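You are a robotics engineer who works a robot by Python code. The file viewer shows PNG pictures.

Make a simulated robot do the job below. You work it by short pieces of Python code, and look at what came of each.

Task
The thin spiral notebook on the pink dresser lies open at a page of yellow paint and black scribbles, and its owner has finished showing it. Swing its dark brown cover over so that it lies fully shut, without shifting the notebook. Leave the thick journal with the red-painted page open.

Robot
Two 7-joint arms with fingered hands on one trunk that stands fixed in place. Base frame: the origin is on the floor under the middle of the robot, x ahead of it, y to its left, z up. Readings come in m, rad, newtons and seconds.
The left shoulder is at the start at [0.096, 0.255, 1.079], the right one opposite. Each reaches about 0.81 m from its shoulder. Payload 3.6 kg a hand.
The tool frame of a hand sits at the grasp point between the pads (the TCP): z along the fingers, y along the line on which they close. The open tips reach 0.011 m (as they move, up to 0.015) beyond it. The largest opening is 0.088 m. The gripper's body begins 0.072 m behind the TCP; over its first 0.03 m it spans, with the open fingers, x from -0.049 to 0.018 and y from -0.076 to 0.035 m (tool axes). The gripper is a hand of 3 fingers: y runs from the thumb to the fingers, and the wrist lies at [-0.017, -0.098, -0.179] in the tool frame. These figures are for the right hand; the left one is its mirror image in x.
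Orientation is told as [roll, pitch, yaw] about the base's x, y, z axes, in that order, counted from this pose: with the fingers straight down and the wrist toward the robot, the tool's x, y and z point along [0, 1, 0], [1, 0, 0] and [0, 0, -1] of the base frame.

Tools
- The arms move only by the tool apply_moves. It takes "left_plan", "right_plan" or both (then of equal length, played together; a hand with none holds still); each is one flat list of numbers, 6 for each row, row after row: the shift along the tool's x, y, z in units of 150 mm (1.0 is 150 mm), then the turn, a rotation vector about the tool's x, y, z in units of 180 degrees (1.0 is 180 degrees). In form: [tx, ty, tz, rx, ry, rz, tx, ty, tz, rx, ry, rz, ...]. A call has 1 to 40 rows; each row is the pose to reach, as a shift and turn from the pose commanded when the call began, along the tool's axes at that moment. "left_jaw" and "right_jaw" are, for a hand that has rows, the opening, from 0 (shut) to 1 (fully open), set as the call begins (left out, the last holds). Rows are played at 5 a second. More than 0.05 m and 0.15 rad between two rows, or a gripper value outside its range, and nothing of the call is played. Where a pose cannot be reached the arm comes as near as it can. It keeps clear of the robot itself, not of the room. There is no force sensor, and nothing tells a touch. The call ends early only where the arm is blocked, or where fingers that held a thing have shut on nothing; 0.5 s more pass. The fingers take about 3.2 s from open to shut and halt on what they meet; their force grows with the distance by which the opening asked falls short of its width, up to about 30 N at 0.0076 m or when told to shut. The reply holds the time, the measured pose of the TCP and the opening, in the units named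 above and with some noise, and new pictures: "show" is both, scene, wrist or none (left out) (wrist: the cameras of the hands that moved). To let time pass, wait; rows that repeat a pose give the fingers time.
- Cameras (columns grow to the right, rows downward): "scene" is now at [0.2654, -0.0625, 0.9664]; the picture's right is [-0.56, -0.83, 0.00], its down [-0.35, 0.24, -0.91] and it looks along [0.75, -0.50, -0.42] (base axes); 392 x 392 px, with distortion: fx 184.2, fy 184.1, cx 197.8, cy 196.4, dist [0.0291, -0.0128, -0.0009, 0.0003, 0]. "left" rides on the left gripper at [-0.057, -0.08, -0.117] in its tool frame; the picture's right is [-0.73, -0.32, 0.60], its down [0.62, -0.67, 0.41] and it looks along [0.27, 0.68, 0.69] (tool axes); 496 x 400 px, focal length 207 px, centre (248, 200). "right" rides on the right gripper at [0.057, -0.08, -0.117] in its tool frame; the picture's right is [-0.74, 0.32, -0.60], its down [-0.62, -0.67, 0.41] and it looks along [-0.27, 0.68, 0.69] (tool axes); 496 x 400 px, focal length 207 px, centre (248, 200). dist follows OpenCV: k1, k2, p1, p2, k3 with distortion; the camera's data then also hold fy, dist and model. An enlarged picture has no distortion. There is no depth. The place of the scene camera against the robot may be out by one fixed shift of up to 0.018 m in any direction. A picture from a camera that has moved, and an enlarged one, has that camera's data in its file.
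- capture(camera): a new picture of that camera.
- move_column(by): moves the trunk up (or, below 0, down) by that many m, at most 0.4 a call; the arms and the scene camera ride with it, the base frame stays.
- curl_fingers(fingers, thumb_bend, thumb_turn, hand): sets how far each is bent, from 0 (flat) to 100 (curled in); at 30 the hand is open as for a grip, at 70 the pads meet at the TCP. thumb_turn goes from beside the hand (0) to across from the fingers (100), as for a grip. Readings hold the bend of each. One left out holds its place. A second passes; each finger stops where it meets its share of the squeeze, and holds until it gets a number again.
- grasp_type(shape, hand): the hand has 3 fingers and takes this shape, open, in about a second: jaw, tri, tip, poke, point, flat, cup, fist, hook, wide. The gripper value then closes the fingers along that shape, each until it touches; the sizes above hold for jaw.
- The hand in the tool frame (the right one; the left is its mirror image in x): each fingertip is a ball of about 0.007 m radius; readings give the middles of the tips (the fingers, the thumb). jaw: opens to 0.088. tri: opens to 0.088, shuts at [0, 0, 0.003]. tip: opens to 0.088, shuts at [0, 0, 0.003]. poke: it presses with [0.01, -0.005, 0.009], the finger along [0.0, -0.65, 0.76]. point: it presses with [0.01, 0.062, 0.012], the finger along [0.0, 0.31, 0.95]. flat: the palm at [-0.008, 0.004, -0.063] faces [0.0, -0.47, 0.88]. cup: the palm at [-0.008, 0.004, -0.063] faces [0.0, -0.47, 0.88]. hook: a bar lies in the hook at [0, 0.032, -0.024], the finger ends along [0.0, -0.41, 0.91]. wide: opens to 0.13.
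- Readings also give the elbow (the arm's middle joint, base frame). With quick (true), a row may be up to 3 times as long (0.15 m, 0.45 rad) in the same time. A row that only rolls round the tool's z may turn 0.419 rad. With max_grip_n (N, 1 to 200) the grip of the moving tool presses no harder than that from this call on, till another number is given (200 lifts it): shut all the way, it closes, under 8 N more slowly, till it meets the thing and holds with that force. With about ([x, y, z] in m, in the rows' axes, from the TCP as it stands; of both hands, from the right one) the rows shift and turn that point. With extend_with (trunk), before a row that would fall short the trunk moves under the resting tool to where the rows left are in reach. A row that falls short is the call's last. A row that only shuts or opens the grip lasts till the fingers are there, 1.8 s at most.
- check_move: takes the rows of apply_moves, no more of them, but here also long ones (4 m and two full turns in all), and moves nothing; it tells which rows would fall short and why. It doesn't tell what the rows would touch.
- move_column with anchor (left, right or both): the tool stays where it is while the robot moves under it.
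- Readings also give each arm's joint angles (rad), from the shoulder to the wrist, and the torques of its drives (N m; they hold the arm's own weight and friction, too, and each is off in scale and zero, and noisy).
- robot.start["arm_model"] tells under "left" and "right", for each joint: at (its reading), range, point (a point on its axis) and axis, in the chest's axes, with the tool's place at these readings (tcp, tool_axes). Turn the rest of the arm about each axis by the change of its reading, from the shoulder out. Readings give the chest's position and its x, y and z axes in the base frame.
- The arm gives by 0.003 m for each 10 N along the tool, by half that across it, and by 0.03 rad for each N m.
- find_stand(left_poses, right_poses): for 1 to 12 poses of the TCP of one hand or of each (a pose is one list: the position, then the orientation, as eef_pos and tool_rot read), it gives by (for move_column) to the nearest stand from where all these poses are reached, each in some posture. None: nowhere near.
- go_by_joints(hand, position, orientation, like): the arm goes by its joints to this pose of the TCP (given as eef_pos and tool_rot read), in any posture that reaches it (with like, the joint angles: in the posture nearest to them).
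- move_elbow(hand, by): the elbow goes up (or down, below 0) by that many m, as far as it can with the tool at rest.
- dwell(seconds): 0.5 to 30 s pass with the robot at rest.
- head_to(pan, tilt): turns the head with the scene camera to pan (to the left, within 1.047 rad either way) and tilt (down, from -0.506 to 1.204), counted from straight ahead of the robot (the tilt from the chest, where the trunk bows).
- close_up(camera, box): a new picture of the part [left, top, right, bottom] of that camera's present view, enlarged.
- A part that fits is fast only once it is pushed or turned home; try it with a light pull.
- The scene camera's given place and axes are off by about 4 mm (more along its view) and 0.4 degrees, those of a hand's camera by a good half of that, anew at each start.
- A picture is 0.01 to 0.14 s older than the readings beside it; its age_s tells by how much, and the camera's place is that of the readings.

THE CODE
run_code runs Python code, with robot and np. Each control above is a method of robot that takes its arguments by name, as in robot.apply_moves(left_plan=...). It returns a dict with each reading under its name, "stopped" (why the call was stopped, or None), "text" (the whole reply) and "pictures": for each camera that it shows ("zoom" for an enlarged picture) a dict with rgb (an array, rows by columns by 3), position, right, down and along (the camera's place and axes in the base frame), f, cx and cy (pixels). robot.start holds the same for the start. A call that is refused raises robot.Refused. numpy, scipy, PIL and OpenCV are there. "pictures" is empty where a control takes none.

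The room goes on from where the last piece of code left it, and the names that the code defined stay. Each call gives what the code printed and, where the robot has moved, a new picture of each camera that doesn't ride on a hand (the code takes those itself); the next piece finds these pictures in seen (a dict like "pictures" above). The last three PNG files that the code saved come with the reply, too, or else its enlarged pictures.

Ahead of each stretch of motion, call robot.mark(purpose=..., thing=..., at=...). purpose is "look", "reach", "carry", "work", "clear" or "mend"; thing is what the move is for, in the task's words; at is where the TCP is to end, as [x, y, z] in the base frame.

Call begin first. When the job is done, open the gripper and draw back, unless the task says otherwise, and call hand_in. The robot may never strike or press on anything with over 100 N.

Request:
begin()

```text
The code runs in /workdir/runs/start0.
t: 0.0
left_eef_pos: [0.4739, -0.0562, 1.1782]
left_tool_rot: [0.001, 0.003, -0.002]
left_grip_width: 0.0876
left_shape: jaw
left_bend: [30.0, 30.0, 97.0]
left_fingertips: [[-0.011, 0.0508, 0.0036], [0.0104, 0.0516, 0.0034], [0.0001, -0.0504, 0.0007]]
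left_joint angles: [2.185, -0.047, -1.086, 1.44, 1.244, -2.016, 1.356]
left_joint torques: [12.44, 2.94, 5.29, -0.87, -0.47, 0.11, 0.08]
left_elbow: [0.3763, 0.2124, 1.2163]
right_eef_pos: [0.3503, -0.4534, 1.1049]
right_tool_rot: [-0.002, 0.002, 0.002]
right_grip_width: 0.0876
right_shape: jaw
right_bend: [30.0, 30.0, 97.0]
right_fingertips: [[0.0107, 0.0507, 0.003], [-0.0099, 0.0517, 0.0029], [0.0001, -0.0508, 0.0011]]
right_joint angles: [0.173, 1.407, 1.026, 2.164, 1.658, -1.929, 0.482]
right_joint torques: [4.27, 11.62, 3.68, -0.03, -0.06, 0.46, 0.07]
right_elbow: [0.1115, -0.5677, 1.0514]
trunk travel left (down, up): [-0.224, 0.533]
chest position: [0.0799, -0.0019, 1.0819]
chest axes: [[0.9794, 0.0001, -0.202], [0.0002, 1.0, 0.0016], [0.202, -0.0016, 0.9794]]
head pan, tilt: [-0.59, 0.435]
at 0 s; pictures: scene
```

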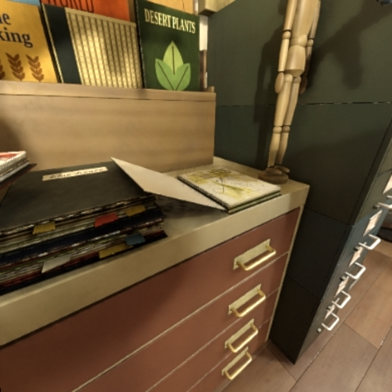

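```python
import json
print(robot.start.keys())
print({k:v for k,v in robot.start['pictures']['scene'].items() if k!='rgb'})
print(robot.start['arm_model'])
from PIL import Image
r=robot.close_up(camera='scene', box=[96,110,326,260])
z0=r['pictures']['zoom']; print({k:v for k,v in z0.items() if k!='rgb'}, z0['rgb'].shape)
Image.fromarray(z0['rgb']).save('z0.png')
for c in ['left','right']:
    r=robot.capture(camera=c); p=r['pictures'][c]; globals()[c+'0']=p
    print({k:v for k,v in p.items() if k!='rgb'})
    Image.fromarray(p['rgb']).resize((992,800),Image.LANCZOS).save(c+'0.png')
```

```text
dict_keys(['stopped', 'text', 't', 'left_eef_pos', 'left_tool_rot', 'left_grip_width', 'left_shape', 'left_bend', 'left_fingertips', 'left_joint angles', 'left_joint torques', 'left_elbow', 'right_eef_pos', 'right_tool_rot', 'right_grip_width', 'right_shape', 'right_bend', 'right_fingertips', 'right_joint angles', 'right_joint torques', 'right_elbow', 'trunk travel left (down, up)', 'chest position', 'chest axes', 'head pan, tilt', 'pictures', 'arm_model'])
{'position': array([ 0.2654, -0.0625,  0.9664]), 'right': array([-5.559e-01, -8.313e-01,  5.000e-04]), 'down': array([-0.3533,  0.2357, -0.9053]), 'along': array([ 0.7524, -0.5034, -0.4247]), 'f': 184.2, 'cx': 197.8, 'cy': 196.4, 'fy': 184.1, 'dist': array([ 0.0291, -0.0128, -0.0009,  0.0003,  0.    ]), 'model': 'radial', 'age_s': 0.107}
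{'left': {'at': [2.18533, -0.04765, -1.08542, 1.44059, 1.24459, -2.01533, 1.3563], 'range': [[-1.15192, 2.96706], [-0.40143, 2.56563], [-2.56563, 2.56563], [0.03491, 2.51327], [-2.86234, 2.86234], [-2.00713, 2.00713], [-3.00197, 3.00197]], 'point': [[0.0163, 0.1883, 0.0001], [0.0164, 0.2563, 0.0], [0.0926, 0.2519, 0.0541], [0.2615, 0.2159, 0.1909], [0.2681, 0.1366, 0.2459], [0.2296, -0.036, 0.33], [0.271, -0.036, 0.2937]], 'axis': [[-0.0003, -1.0, 0.0015], [-0.5793, 0.0014, 0.8151], [-0.8142, 0.047, -0.5787], [0.4941, -0.4673, -0.7331], [0.1965, 0.8815, -0.4294], [-0.6439, -0.2142, -0.7345], [-0.752, 0.0008, 0.6591]], 'slides': [False, False, False, False, False, False, False], 'tcp': [0.3619, -0.0529, 0.1748], 'tool_axes': [[-0.0003, 1.0, -0.0016], [0.979, 0.0006, 0.2039], [0.204, -0.0015, -0.979]]}, 'right': {'at': [0.17279, 1.40656, 1.0266, 2.16473, 1.65789, -1.92789, 0.48241], 'range': [[-1.15192, 2.96706], [-0.40143, 2.56563], [-2.56563, 2.56563], [0.03491, 2.51327], [-2.86234, 2.86234], [-2.00713, 2.00713], [-3.00197, 3.00197]], 'point': [[0.0162, -0.1849, 0.0007], [0.0162, -0.2529, 0.0008], [0.0189, -0.3453, -0.0142], [0.0356, -0.5648, -0.0221], [0.0684, -0.5506, 0.0677], [0.124, -0.465, 0.2348], [0.1653, -0.4651, 0.1986]], 'axis': [[-0.0003, -1.0, 0.0015], [-0.9846, 0.0, -0.1751], [0.0283, -0.9868, -0.1594], [-0.9318, -0.0838, 0.3532], [0.2841, 0.4375, 0.8532], [0.3062, -0.8846, 0.3517], [0.752, -0.0018, -0.6592]], 'slides': [False, False, False, False, False, False, False], 'tcp': [0.2562, -0.4486, 0.0795], 'tool_axes': [[-0.0004, 1.0, -0.0032], [0.979, 0.0011, 0.2038], [0.2039, -0.0031, -0.979]]}}
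{'position': array([ 0.2654, -0.0625,  0.9664]), 'right': array([-5.559e-01, -8.313e-01,  5.000e-04]), 'down': array([-0.3533,  0.2357, -0.9053]), 'along': array([ 0.7524, -0.5034, -0.4247]), 'f': 316.9, 'cx': 173.8, 'cy': 215.1, 'age_s': 0.107} (392, 392, 3)
{'position': array([ 0.3936, -0.114 ,  1.2954]), 'right': array([-0.3189, -0.7344, -0.5991]), 'down': array([-0.6658,  0.6235, -0.4098]), 'along': array([ 0.6745,  0.2682, -0.6878]), 'f': 207.2, 'cx': 248.0, 'cy': 200.0, 'age_s': 0.079}
{'position': array([ 0.2693, -0.3955,  1.22  ]), 'right': array([ 0.3201, -0.7346,  0.5983]), 'down': array([-0.6652, -0.6239, -0.4102]), 'along': array([ 0.6745, -0.2667, -0.6884]), 'f': 207.2, 'cx': 248.0, 'cy': 200.0, 'age_s': 0.099}
at 0 s; pictures: z0.png, left0.png, right0.png
```

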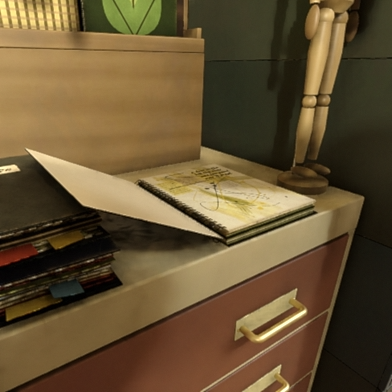

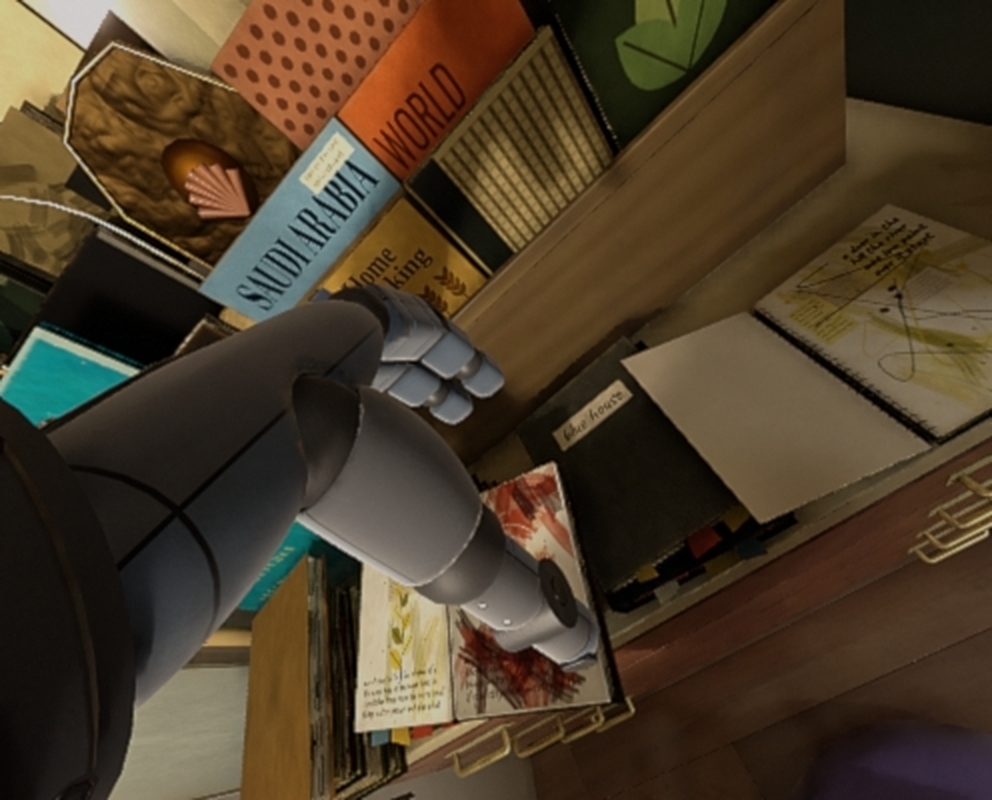

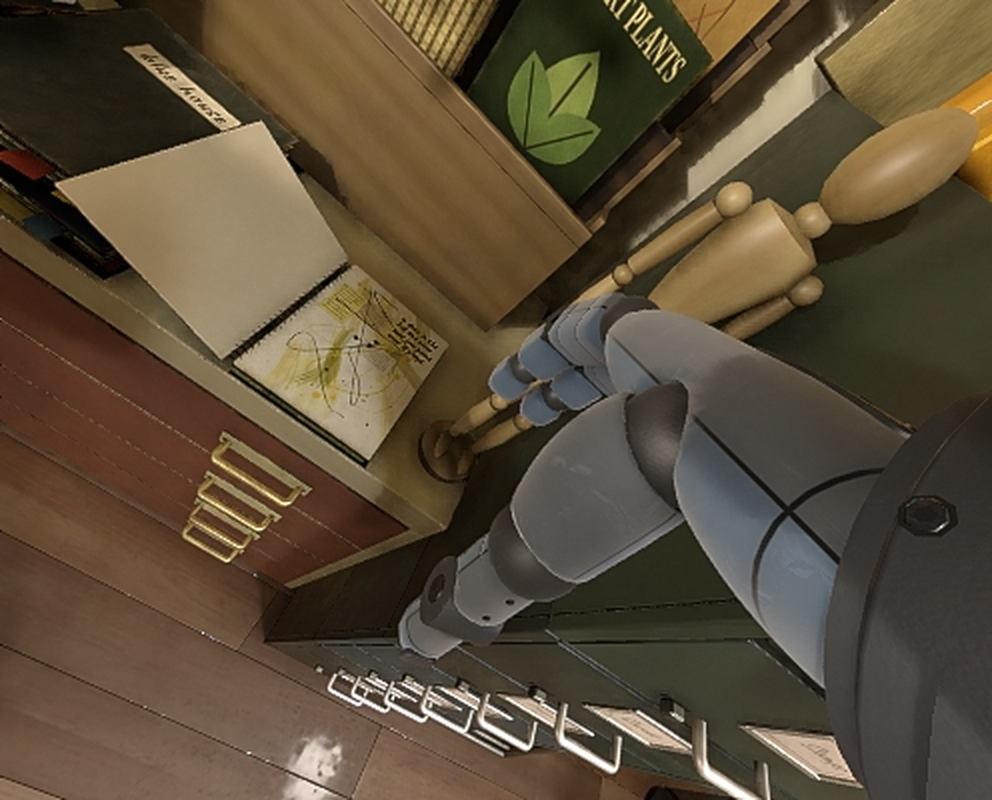

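```python
import cv2
def zoom(cam,box,name,scale=2):
    r=robot.close_up(camera=cam, box=box); p=r['pictures']['zoom']
    im=Image.fromarray(p['rgb']); im=im.resize((im.width*scale,im.height*scale),Image.LANCZOS); im.save(name+'.png')
    p=dict(p); p['scale']=scale
    print(name,p['rgb'].shape,p['f'],p['cx'],p['cy'])
    return p
zs=zoom('scene',[100,100,300,260],'zs',3)
zl=zoom('left',[296,90,496,290],'zl',2)
zr=zoom('right',[15,40,245,250],'zr',2)
```

```text
zs (392, 392, 3) 363.8 191.7 227.7
zl (400, 496, 3) 414.4 0.0 220.0
zr (400, 496, 3) 394.7 472.4 304.8
at 0 s; pictures: zs.png, zl.png, zr.png
```

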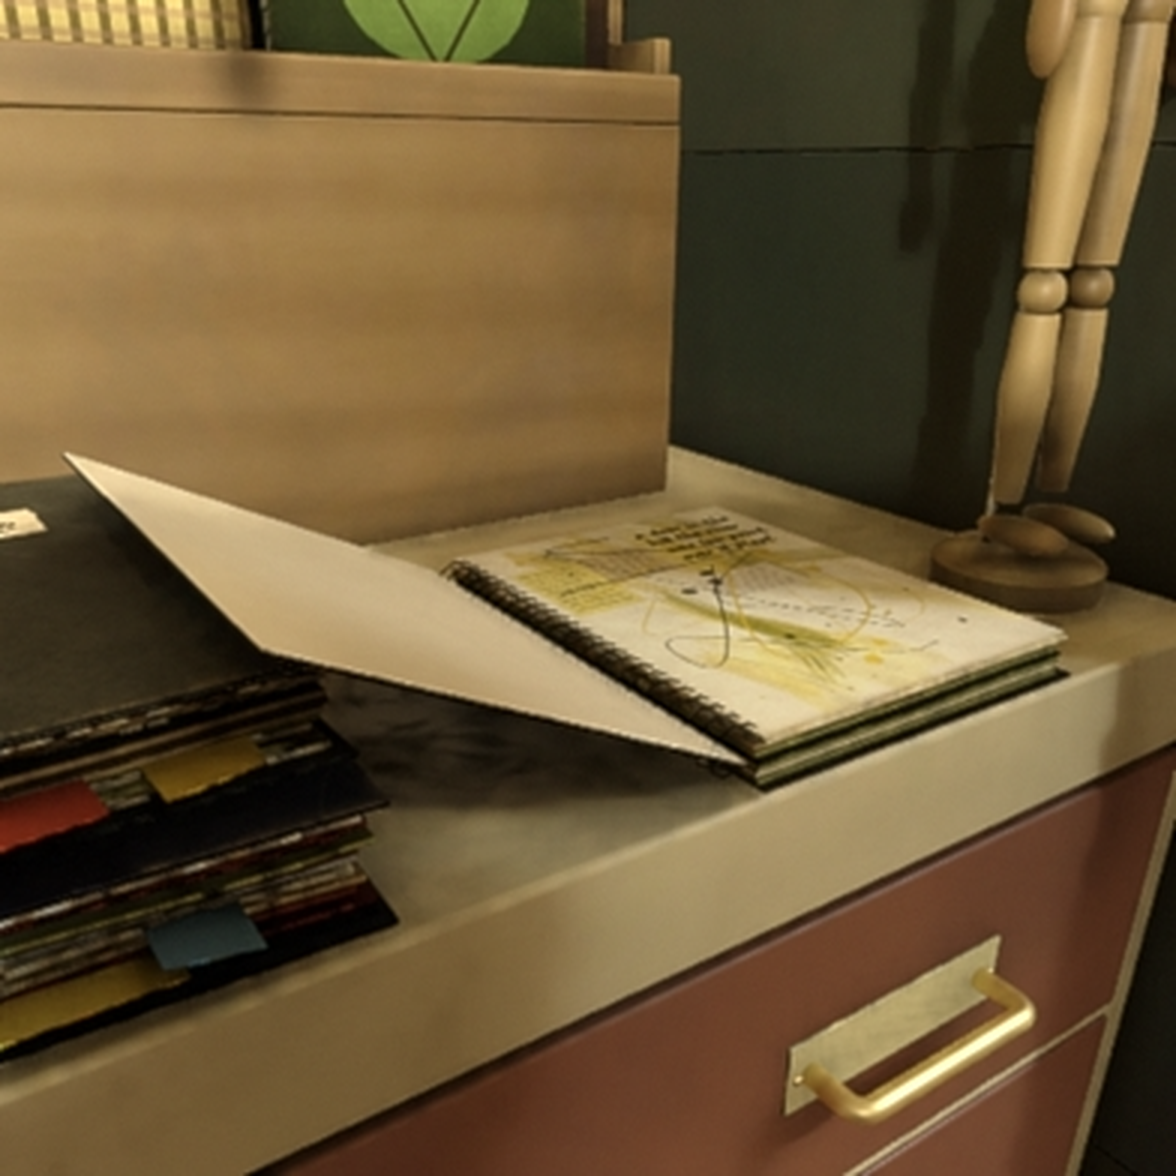

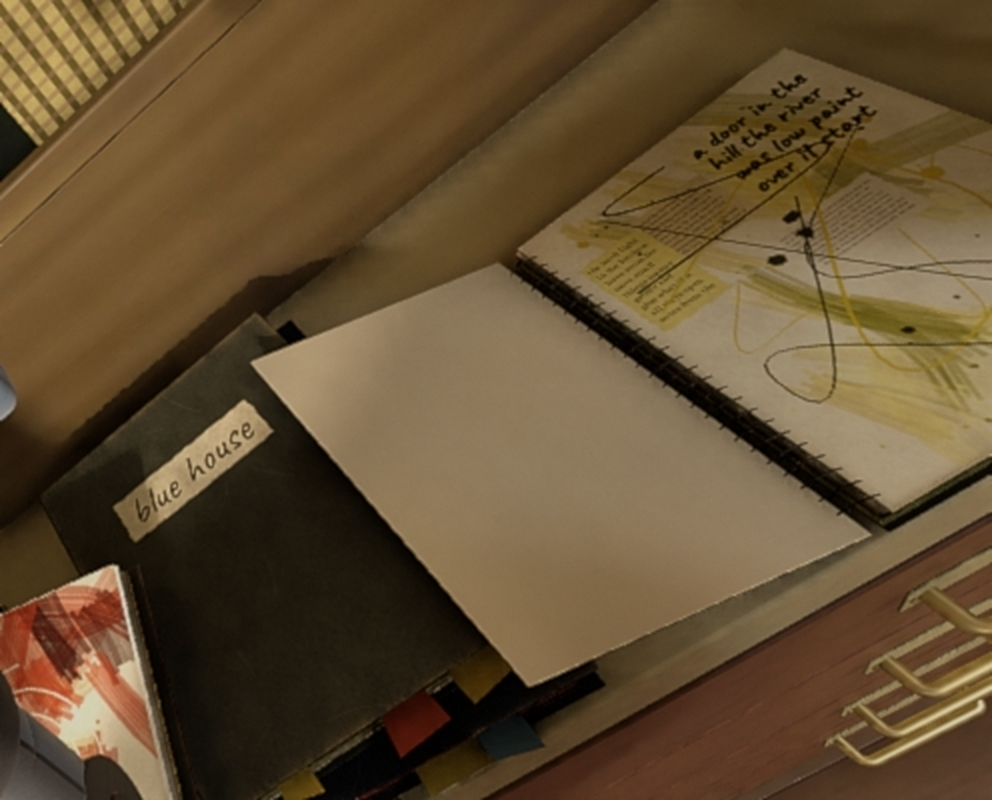

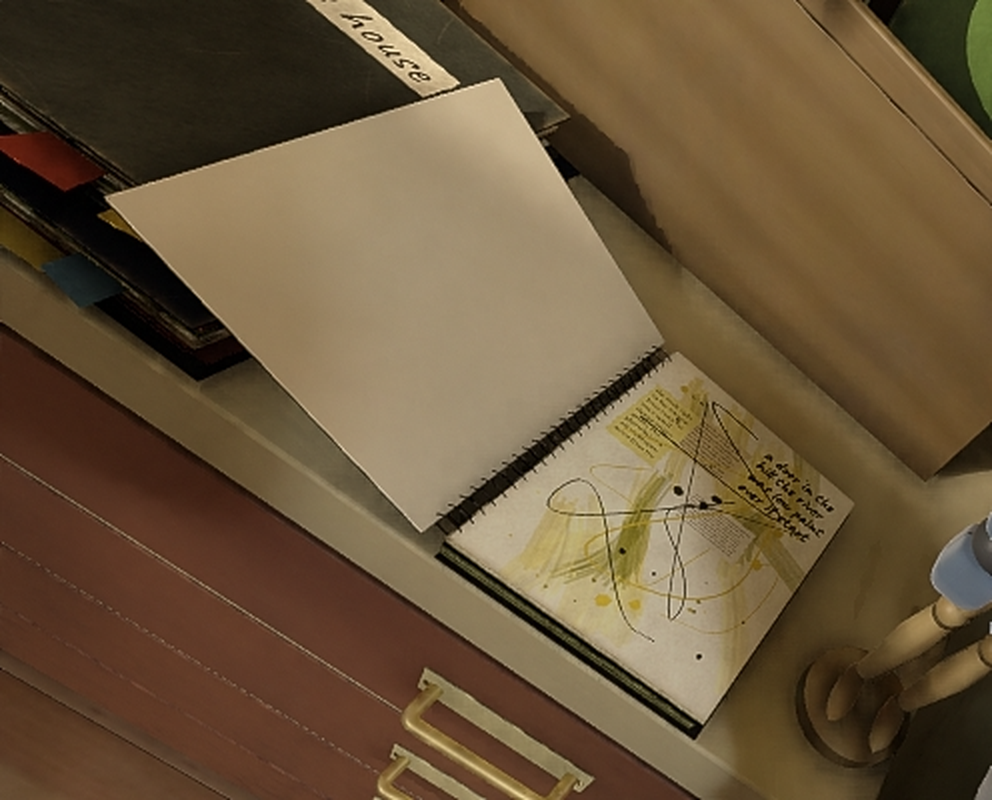

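```python
np.set_printoptions(precision=4,suppress=True,linewidth=150)
def ray(p,u,v):
    s=p.get('scale',1)
    x=((u)/s-p['cx'])/p['f']; y=((v)/s-p['cy'])/p.get('fy',p['f'])
    if 'dist' in p:
        q=cv2.undistortPoints(np.array([[[x,y]]]),np.eye(3),np.array(p['dist']))[0,0]; x,y=q
    d=np.array(p['along'])+x*np.array(p['right'])+y*np.array(p['down'])
    return np.array(p['position']),d/np.linalg.norm(d)
def tri(*obs):
    A=np.zeros((3,3));b=np.zeros(3);R=[ray(*o) for o in obs]
    for o,d in R:
        M=np.eye(3)-np.outer(d,d);A+=M;b+=M@o
    X=np.linalg.solve(A,b)
    return X,[ (np.eye(3)-np.outer(d,d))@(X-o) for o,d in R]
def proj(p,X):
    d=np.array(X)-p['position'];z=d@p['along'];s=p.get('scale',1)
    return np.array([(d@p['right']/z*p['f']+p['cx'])*s,(d@p['down']/z*p['f']+p['cy'])*s])
def onz(p,u,v,z):
    o,d=ray(p,u,v);return o+d*(z-o[2])/d[2]
pts={'cov_front_free':[(zs,263,650),(zl,529,686),(zr,107,197)],
'cov_back_free':[(zs,65,453),(zl,251,362),(zr,499,79)],
'cov_front_h':[(zs,746,764),(zl,871,535),(zr,421,532)],
'cov_back_h':[(zs,441,575),(zl,499,263),(zr,664,342)],
'page_front_h':[(zs,765,741),(zl,890,513),(zr,447,540)],
'page_back_h':[(zs,457,560),(zl,518,250),(zr,679,352)],
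'page_back_r':[(zs,716,502),(zl,785,48),(zr,854,502)],
'page_front_r':[(zs,1068,634),(zr,703,725)],
'dot':[(zs,690,591),(zl,777,260),(zr,678,491)],
'album_bot_corner':[(zs,399,922),(zl,605,684),(zr,199,381)],
'album_top_back':[(zl,256,314),(zr,570,117)],
'shelf_corner':[(zs,666,489),(zr,928,479)],
'label':[(zs,48,530),(zl,273,431)],
}
P={}
for k,o in pts.items():
    X,res=tri(*o);P[k]=X
    print(k,X,[round(np.linalg.norm(r),4) for r in res])
    if len(o)==3:
        X2,res=tri(*o[1:]); oo,d=ray(*o[0]); print('    hands only',X2,np.linalg.norm(res[0]).round(4),'scene off',(np.eye(3)-np.outer(d,d))@(X2-oo))
```

```text
cov_front_free [ 0.4896 -0.1251  0.8677] [np.float64(0.0043), np.float64(0.0059), np.float64(0.0037)]
    hands only [ 0.4942 -0.1196  0.8551] 0.0004 scene off [-0.0018  0.0112 -0.0119]
cov_back_free [ 0.7184 -0.126   0.8677] [np.float64(0.0052), np.float64(0.0067), np.float64(0.0046)]
    hands only [ 0.7302 -0.1197  0.8551] 0.0025 scene off [-0.0004  0.0133 -0.0111]
cov_front_h [ 0.489  -0.2773  0.7914] [np.float64(0.0029), np.float64(0.004), np.float64(0.0037)]
    hands only [ 0.4923 -0.2769  0.7796] 0.0008 scene off [-0.0021  0.0063 -0.0106]
cov_back_h [ 0.7164 -0.2796  0.7904] [np.float64(0.006), np.float64(0.0067), np.float64(0.0029)]
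    hands only [ 0.7261 -0.2772  0.7801] 0.0024 scene off [ 0.0033  0.0123 -0.0072]
page_front_h [ 0.4923 -0.2886  0.7945] [np.float64(0.0032), np.float64(0.0042), np.float64(0.004)]
    hands only [ 0.4959 -0.2886  0.7818] 0.0005 scene off [-0.0024  0.0063 -0.0117]
page_back_h [ 0.7145 -0.2905  0.795 ] [np.float64(0.0039), np.float64(0.0053), np.float64(0.0033)]
    hands only [ 0.724  -0.2895  0.7833] 0.0015 scene off [ 0.001   0.0092 -0.0099]
page_back_r [ 0.712  -0.4535  0.7988] [np.float64(0.0024), np.float64(0.0035), np.float64(0.0037)]
    hands only [ 0.7189 -0.4562  0.7898] 0.0021 scene off [ 0.0006  0.0043 -0.0085]
page_front_r [ 0.4905 -0.4551  0.7962] [np.float64(0.0031), np.float64(0.0031)]
dot [ 0.6145 -0.3556  0.7962] [np.float64(0.0027), np.float64(0.0038), np.float64(0.0038)]
    hands only [ 0.6203 -0.3568  0.7858] 0.0018 scene off [-0.0001  0.0054 -0.0097]
album_bot_corner [ 0.4938 -0.1545  0.7771] [np.float64(0.0042), np.float64(0.0058), np.float64(0.0045)]
    hands only [ 0.4983 -0.1499  0.7611] 0.0007 scene off [-0.0048  0.0114 -0.0117]
album_top_back [ 0.7745 -0.1432  0.8364] [np.float64(0.0022), np.float64(0.0022)]
shelf_corner [ 0.8106 -0.4983  0.7794] [np.float64(0.0001), np.float64(0.0001)]
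label [ 0.6832 -0.1096  0.851 ] [np.float64(0.0056), np.float64(0.0056)]
at 0 s; pictures: none, as the robot has not moved
```

```python
from scipy.optimize import least_squares
from scipy.spatial.transform import Rotation as Rot
def adj(p,v):
    q=dict(p);R=Rot.from_rotvec(v[3:6]).as_matrix()
    q['position']=np.array(p['position'])+v[:3]
    for k in['right','down','along']:q[k]=R@np.array(p[k])
    return q
keys=list(pts)
def resid(v):
    cams={id(zs):adj(zs,v[0:6]),id(zl):adj(zl,v[6:12]),id(zr):adj(zr,v[12:18])}
    X={k:v[18+3*i:21+3*i] for i,k in enumerate(keys)}
    out=[]
    for k in keys:
        for p,u,w in pts[k]:
            out+=list((proj(cams[id(p)],X[k])-[u,w])/2.0)
    out+=list(v[0:3]/0.01)+list(v[3:6]/0.005)+list(v[6:9]/0.002)+list(v[9:12]/0.004)+list(v[12:15]/0.002)+list(v[15:18]/0.004)
    for a,b in[('cov_front_free','cov_back_free'),('cov_front_h','cov_back_h'),('page_front_h','page_back_h'),('page_back_r','page_back_h'),('page_front_r','page_front_h'),('dot','page_front_h')]:
        out.append((X[a][2]-X[b][2])/0.001)
    return np.array(out)
v0=np.concatenate([np.zeros(18)]+[P[k] for k in keys])
s=least_squares(resid,v0);v=s.x;print(s.cost,v[:18].reshape(3,6))
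B={k:v[18+3*i:21+3*i] for i,k in enumerate(keys)}
for k in B:print(k,B[k])
vS,vL,vR=v[0:6],v[6:12],v[12:18]
ZS,ZL,ZR=adj(zs,vS),adj(zl,vL),adj(zr,vR)
zt=B['shelf_corner'][2]
print('dresser edge',onz(ZS,400,948,zt),onz(ZS,1120,668,zt),onz(ZR,200,398,zt),onz(ZR,700,770,zt))
print('mannequin base',tri((ZS,1020,560),(ZR,860,700))[0])
S0=adj(robot.start['pictures']['scene'],vS);R0=adj(dict(right0,scale=2),vR)
print('dresser corner',tri((S0,309,185),(R0,446,528)))
print('cabinet foot',onz(S0,294,363,0),onz(R0,266,641,0))
print('man hand/knee',tri((S0,277,130),(R0,531,385)))
za=zoom('scene',[110,160,200,250],'za',3)
zb=zoom('scene',[200,0,392,392],'zb',3)
```

```text
15.880354175319003 [[-0.0089  0.0111 -0.0044  0.0032  0.0001  0.0044]
 [ 0.001  -0.0006 -0.0021  0.0009  0.002   0.0013]
 [-0.0006  0.0002  0.0023  0.0022 -0.0008 -0.0032]]
cov_front_free [ 0.4934 -0.1201  0.8598]
cov_back_free [ 0.727  -0.1204  0.86  ]
cov_front_h [ 0.4924 -0.2761  0.7805]
cov_back_h [ 0.7246 -0.278   0.7802]
page_front_h [ 0.4954 -0.2873  0.7851]
page_back_h [ 0.7224 -0.2887  0.7857]
page_back_r [ 0.7218 -0.4573  0.7868]
page_front_r [ 0.4948 -0.4571  0.7849]
dot [ 0.6211 -0.3562  0.7856]
album_bot_corner [ 0.4977 -0.1498  0.7655]
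album_top_back [ 0.7721 -0.1436  0.8396]
shelf_corner [ 0.8284 -0.5031  0.7656]
label [ 0.6891 -0.1037  0.8414]
dresser edge [ 0.4869 -0.1449  0.7656] [ 0.4855 -0.4861  0.7656] [ 0.4903 -0.1574  0.7656] [ 0.4788 -0.474   0.7656]
mannequin base [ 0.5793 -0.5393  0.7792]
dresser corner (array([ 0.4911, -0.5858,  0.7651]), [array([-0.0008, -0.0003, -0.0003]), array([0.0008, 0.0003, 0.0003])])
cabinet foot [ 0.3767 -0.6092  0.    ] [ 0.3758 -0.6082  0.    ]
man hand/knee (array([ 0.6107, -0.5487,  0.9137]), [array([0.0085, 0.005 , 0.0074]), array([-0.0085, -0.005 , -0.0074])])
za (392, 392, 3) 803.3 381.6 158.3
zb (392, 392, 3) 184.4 193.4 195.5
at 0 s; pictures: za.png, zb.png
```

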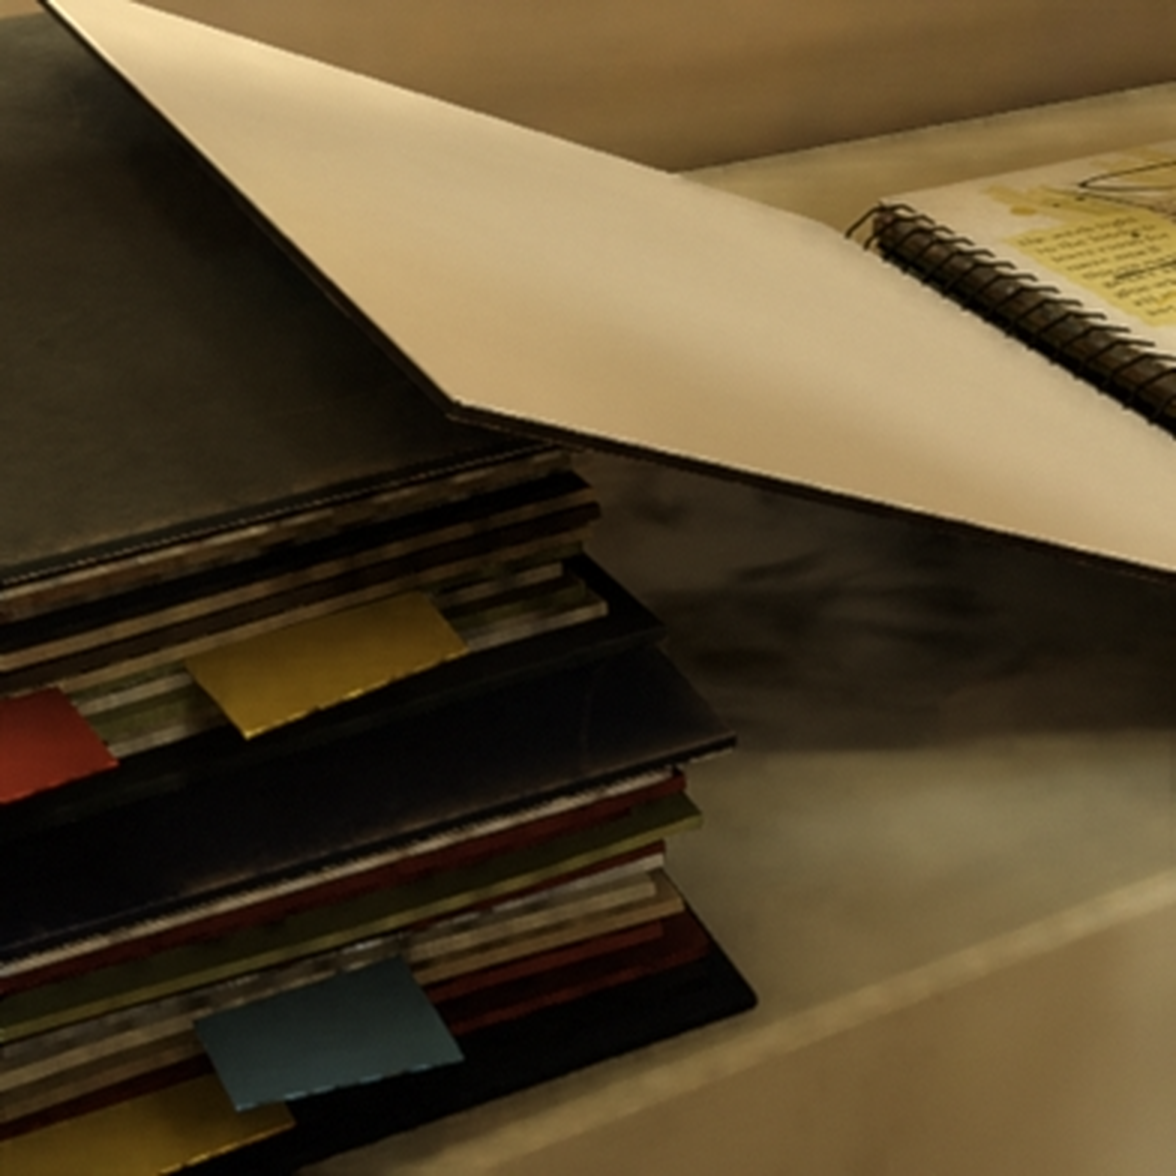

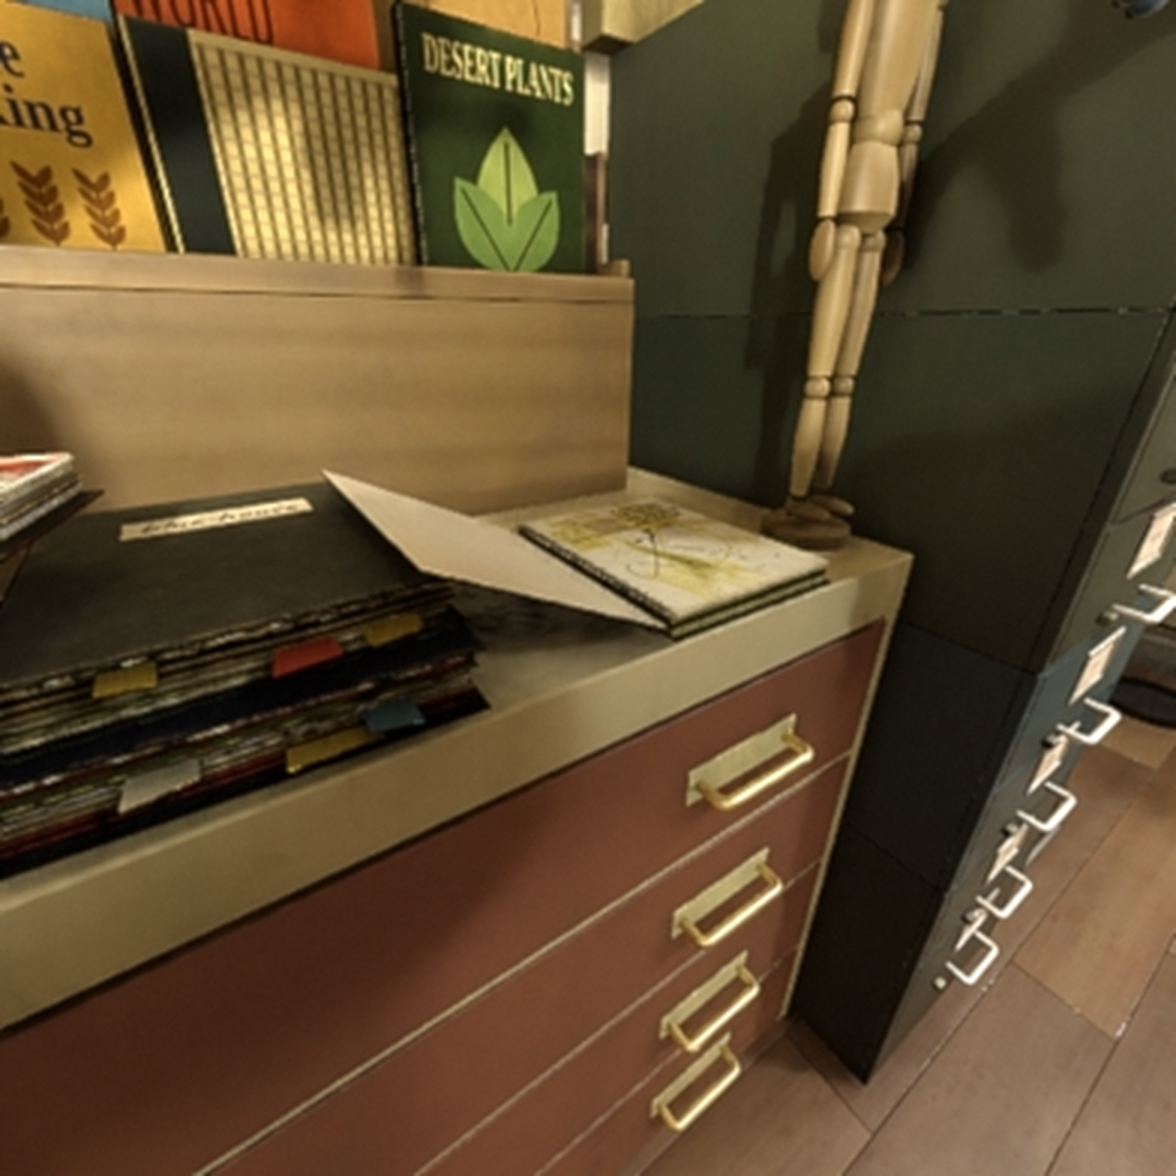

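```python
st=robot.start
AM=st['arm_model']['right']
Cp=np.array(st['chest position']);CR=np.array(st['chest axes']).T
def fk(q,full=False):
    R=np.eye(3);t=np.zeros(3);J=[]
    for i in range(7):
        a=np.array(AM['axis'][i]);a/=np.linalg.norm(a);p=np.array(AM['point'][i])
        J.append(Cp+CR@(R@p+t))
        Ri=Rot.from_rotvec(a*(q[i]-AM['at'][i])).as_matrix()
        t=t+R@(p-Ri@p);R=R@Ri
    pos=Cp+CR@(R@np.array(AM['tcp'])+t);Rt=CR@R@np.array(AM['tool_axes']).T
    return (pos,Rt,J) if full else (pos,Rt)
R00=np.array([[0,1,0],[1,0,0],[0,0,-1.]]).T
def rpy2R(r): return Rot.from_euler('xyz',r).as_matrix()@R00
def R2rpy(R): return Rot.from_matrix(R@R00.T).as_euler('xyz')
q0=np.array(st['right_joint angles']);print(fk(q0,True))
rng=np.array(AM['range'])
def ik(p,R,qs,w=0.01):
    def f(q):
        pp,RR=fk(q)
        return np.concatenate([(pp-p)*5,Rot.from_matrix(RR@R.T).as_rotvec(),w*(q-qs)])
    s=least_squares(f,np.clip(qs,rng[:,0]+.021,rng[:,1]-.021),bounds=(rng[:,0]+.02,rng[:,1]-.02))
    return s.x,np.linalg.norm(s.fun[:6])
H=np.array([0,-0.281,0.782])
def rn(th):
    t=np.radians(th);return np.array([0,np.cos(t),np.sin(t)]),np.array([0,-np.sin(t),np.cos(t)])
def handR(thh,tilt,yaw=0):
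    r,n=rn(thh);t=np.radians(tilt);ex=np.array([1.,0,0])
    z=ex*np.cos(t)-n*np.sin(t);y=ex*np.sin(t)+n*np.cos(t)
    R=np.array([np.cross(y,z),y,z]).T
    return Rot.from_rotvec(n*np.radians(yaw)).as_matrix()@R
def pose(th,thh,rho=0.11,x=0.518,tilt=20,yaw=0,off=-0.005):
    r,n=rn(th);return H+rho*r+off*n+[x,0,0],handR(thh,tilt,yaw)
def interp(a,b,n):
    rv=Rot.from_matrix(b[1]@a[1].T).as_rotvec()
    return [(a[0]+(b[0]-a[0])*s,Rot.from_rotvec(rv*s).as_matrix()@a[1]) for s in np.linspace(0,1,n+1)[1:]]
cur=(np.array(st['right_eef_pos']),rpy2R(st['right_tool_rot']))
def sim(path,q,every=1):
    for i,(p,R) in enumerate(path):
        q,e=ik(p,R,q);J=fk(q,True)[2]
        if i%every==0 or i==len(path)-1: print(i,p.round(3),q.round(2),round(e,3),'el',J[3].round(2),'wr',J[5].round(2),'cam',(p+R@[.057,-.08,-.117]).round(2))
    return q
pre=pose(27,30,x=0.45)
path=interp(cur,pre,14)+interp(pre,pose(27,30),2)+[pose(t,30+(t-27)*0.9) for t in np.linspace(27,165,18)]
sim(path,q0)
def rows(path,base):
    out=[]
    for p,R in path:
        out+=list(base[1].T@(p-base[0])/0.15)+list(Rot.from_matrix(base[1].T@R).as_rotvec()/np.pi)
    return [float(x) for x in out]
print(robot.check_move(right_plan=rows(path,cur))['text'])
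```

```text
(array([ 0.3467, -0.4508,  1.1072]), array([[-0.0007,  1.    ,  0.0005],
       [ 1.    ,  0.0007, -0.0019],
       [-0.0019,  0.0004, -1.    ]]), [array([ 0.0959, -0.1868,  1.079 ]), array([ 0.0959, -0.2548,  1.079 ]), array([ 0.0955, -0.3472,  1.0637]), array([ 0.1102, -0.5667,  1.0523]), array([ 0.1605, -0.5526,  1.1336]), array([ 0.2488, -0.4674,  1.2862]), array([ 0.2819, -0.4674,  1.2423])])
0 [ 0.357 -0.434  1.085] [ 0.16  1.31  1.01  2.28  1.59 -1.85  0.55] 0.0 el [ 0.11 -0.56  1.02] wr [ 0.24 -0.45  1.25] cam [ 0.27 -0.38  1.2 ]
1 [ 0.365 -0.414  1.065] [ 0.15  1.22  0.99  2.4   1.5  -1.79  0.62] 0.0 el [ 0.11 -0.56  0.99] wr [ 0.24 -0.44  1.22] cam [ 0.27 -0.36  1.17]
2 [ 0.372 -0.395  1.045] [ 0.11  1.14  0.97  2.49  1.42 -1.71  0.67] 0.022 el [ 0.1  -0.55  0.97] wr [ 0.23 -0.42  1.19] cam [ 0.27 -0.34  1.14]
3 [ 0.379 -0.375  1.026] [-0.03  1.12  0.99  2.49  1.38 -1.54  0.68] 0.127 el [ 0.09 -0.55  0.97] wr [ 0.25 -0.43  1.17] cam [ 0.27 -0.32  1.12]
4 [ 0.386 -0.356  1.006] [-0.28  1.13  1.05  2.49  1.33 -1.29  0.69] 0.223 el [ 0.06 -0.55  0.97] wr [ 0.26 -0.43  1.15] cam [ 0.27 -0.3   1.09]
5 [ 0.393 -0.337  0.986] [-0.65  1.16  1.16  2.49  1.24 -0.94  0.75] 0.306 el [ 0.03 -0.55  1.  ] wr [ 0.27 -0.43  1.11] cam [ 0.27 -0.28  1.06]
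6 [ 0.4   -0.317  0.966] [-1.13  1.2   1.28  2.49  0.87 -0.5   1.03] 0.367 el [ 0.01 -0.56  1.05] wr [ 0.27 -0.43  1.06] cam [ 0.27 -0.26  1.03]
7 [ 0.407 -0.298  0.946] [-0.97  1.21  0.81  2.49 -0.21 -0.39  1.84] 0.387 el [ 0.02 -0.55  1.02] wr [ 0.26 -0.41  0.98] cam [ 0.28 -0.24  1.  ]
8 [ 0.414 -0.278  0.927] [-1.13  1.63  0.48  2.49 -1.01 -1.11  2.51] 0.344 el [ 0.13 -0.57  1.06] wr [ 0.25 -0.35  0.91] cam [ 0.28 -0.22  0.97]
9 [ 0.422 -0.259  0.907] [-1.13  2.4   0.16  2.49 -0.78 -1.99  2.81] 0.245 el [ 0.33 -0.46  1.11] wr [ 0.24 -0.3   0.88] cam [ 0.28 -0.2   0.94]
10 [ 0.429 -0.239  0.887] [-1.13  2.46  0.2   2.49 -0.69 -1.99  2.85] 0.171 el [ 0.34 -0.45  1.11] wr [ 0.25 -0.28  0.89] cam [ 0.29 -0.18  0.91]
11 [ 0.436 -0.22   0.867] [-1.13  2.53  0.24  2.49 -0.59 -1.99  2.9 ] 0.203 el [ 0.36 -0.43  1.11] wr [ 0.26 -0.27  0.89] cam [ 0.3  -0.16  0.88]
12 [ 0.443 -0.2    0.847] [-1.13  2.55  0.27  2.49 -0.57 -1.99  2.91] 0.315 el [ 0.36 -0.42  1.11] wr [ 0.26 -0.26  0.89] cam [ 0.3  -0.14  0.85]
13 [ 0.45  -0.181  0.827] [-1.13  2.55  0.3   2.47 -0.56 -1.94  2.93] 0.457 el [ 0.36 -0.42  1.11] wr [ 0.27 -0.26  0.89] cam [ 0.31 -0.11  0.83]
14 [ 0.484 -0.181  0.827] [-1.13  2.55  0.35  2.38 -0.52 -1.87  2.94] 0.426 el [ 0.36 -0.42  1.11] wr [ 0.3  -0.25  0.89] cam [ 0.35 -0.11  0.83]
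15 [ 0.518 -0.181  0.827] [-1.13  2.55  0.4   2.3  -0.48 -1.79  2.95] 0.406 el [ 0.36 -0.42  1.12] wr [ 0.32 -0.25  0.88] cam [ 0.38 -0.11  0.83]
16 [ 0.518 -0.181  0.827] [-1.13  2.55  0.4   2.3  -0.48 -1.79  2.95] 0.406 el [ 0.36 -0.42  1.12] wr [ 0.32 -0.25  0.88] cam [ 0.38 -0.11  0.83]
17 [ 0.518 -0.188  0.841] [-1.13  2.55  0.45  2.33 -0.42 -1.84  2.98] 0.369 el [ 0.36 -0.42  1.12] wr [ 0.32 -0.24  0.89] cam [ 0.38 -0.12  0.85]
18 [ 0.518 -0.197  0.854] [-1.13  2.55  0.5   2.35 -0.35 -1.89  2.98] 0.363 el [ 0.36 -0.42  1.12] wr [ 0.32 -0.23  0.9 ] cam [ 0.38 -0.13  0.87]
19 [ 0.518 -0.208  0.865] [-1.13  2.43  0.56  2.39 -0.37 -1.83  2.98] 0.383 el [ 0.34 -0.45  1.11] wr [ 0.32 -0.23  0.92] cam [ 0.38 -0.15  0.89]
20 [ 0.518 -0.221  0.874] [-1.13  2.3   0.62  2.44 -0.38 -1.75  2.98] 0.412 el [ 0.32 -0.48  1.11] wr [ 0.31 -0.25  0.93] cam [ 0.38 -0.16  0.91]
21 [ 0.518 -0.234  0.882] [-1.13  2.16  0.69  2.47 -0.36 -1.65  2.98] 0.446 el [ 0.28 -0.5   1.1 ] wr [ 0.31 -0.26  0.95] cam [ 0.38 -0.18  0.92]
22 [ 0.518 -0.249  0.887] [-1.13  2.03  0.76  2.49 -0.31 -1.52  2.98] 0.486 el [ 0.25 -0.53  1.1 ] wr [ 0.31 -0.28  0.96] cam [ 0.38 -0.2   0.93]
23 [ 0.518 -0.264  0.891] [-1.13  1.89  0.84  2.49 -0.21 -1.36  2.98] 0.529 el [ 0.22 -0.54  1.09] wr [ 0.32 -0.3   0.98] cam [ 0.38 -0.22  0.94]
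24 [ 0.518 -0.28   0.892] [-1.13  1.76  0.92  2.49 -0.1  -1.2   2.98] 0.569 el [ 0.18 -0.56  1.08] wr [ 0.32 -0.32  0.99] cam [ 0.38 -0.24  0.95]
25 [ 0.518 -0.295  0.891] [-1.13  1.63  0.97  2.49  0.03 -1.05  2.98] 0.602 el [ 0.14 -0.56  1.07] wr [ 0.31 -0.34  1.  ] cam [ 0.38 -0.27  0.95]
26 [ 0.518 -0.311  0.888] [-0.    0.54 -0.23  2.3  -0.71 -0.91  2.87] 0.0 el [ 0.07 -0.41  0.81] wr [ 0.32 -0.28  0.88] cam [ 0.38 -0.29  0.95]
27 [ 0.518 -0.325  0.883] [-0.03  0.54 -0.17  2.29 -0.63 -0.87  2.95] 0.0 el [ 0.06 -0.41  0.81] wr [ 0.32 -0.29  0.88] cam [ 0.38 -0.31  0.95]
28 [ 0.518 -0.339  0.876] [-0.06  0.5  -0.09  2.28 -0.53 -0.81  2.98] 0.0 el [ 0.05 -0.4   0.81] wr [ 0.32 -0.3   0.87] cam [ 0.38 -0.33  0.94]
29 [ 0.518 -0.352  0.866] [-0.08  0.45 -0.01  2.26 -0.42 -0.74  2.98] 0.0 el [ 0.04 -0.39  0.8 ] wr [ 0.32 -0.32  0.87] cam [ 0.38 -0.36  0.93]
30 [ 0.518 -0.363  0.856] [-0.1   0.4   0.05  2.23 -0.3  -0.68  2.98] 0.0 el [ 0.04 -0.38  0.8 ] wr [ 0.32 -0.33  0.86] cam [ 0.38 -0.38  0.92]
31 [ 0.518 -0.372  0.843] [-0.11  0.37  0.1   2.2  -0.19 -0.63  2.98] 0.0 el [ 0.04 -0.37  0.79] wr [ 0.32 -0.34  0.86] cam [ 0.38 -0.39  0.91]
32 [ 0.518 -0.38   0.83 ] [-0.11  0.34  0.14  2.16 -0.07 -0.59  2.98] 0.0 el [ 0.03 -0.36  0.79] wr [ 0.32 -0.35  0.85] cam [ 0.38 -0.41  0.89]
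33 [ 0.518 -0.386  0.815] [-0.12  0.31  0.16  2.12  0.05 -0.54  2.98] 0.0 el [ 0.03 -0.36  0.79] wr [ 0.32 -0.36  0.84] cam [ 0.38 -0.42  0.87]
right hand would fall short: row 4, 5, 6, 7, 8, 9, 10, 11, 12, 13, 14, 15, 16, 17, 18, 19, 20, 21, 22, 23, 24, 25, 26, 27, 28, 29, 30 (row 4: joint 4 at its end (1 is at the shoulder); short by 0.03 m and 0.105 rad; another posture of the arm reaches the last pose; with extend_with the robot looks for a place from which the rows are in reach)
right fingertips at the last pose, as now bent (base frame): [[0.538, -0.413, 0.779], [0.538, -0.395, 0.771], [0.501, -0.362, 0.861]]
at 0 s; pictures: scene
```

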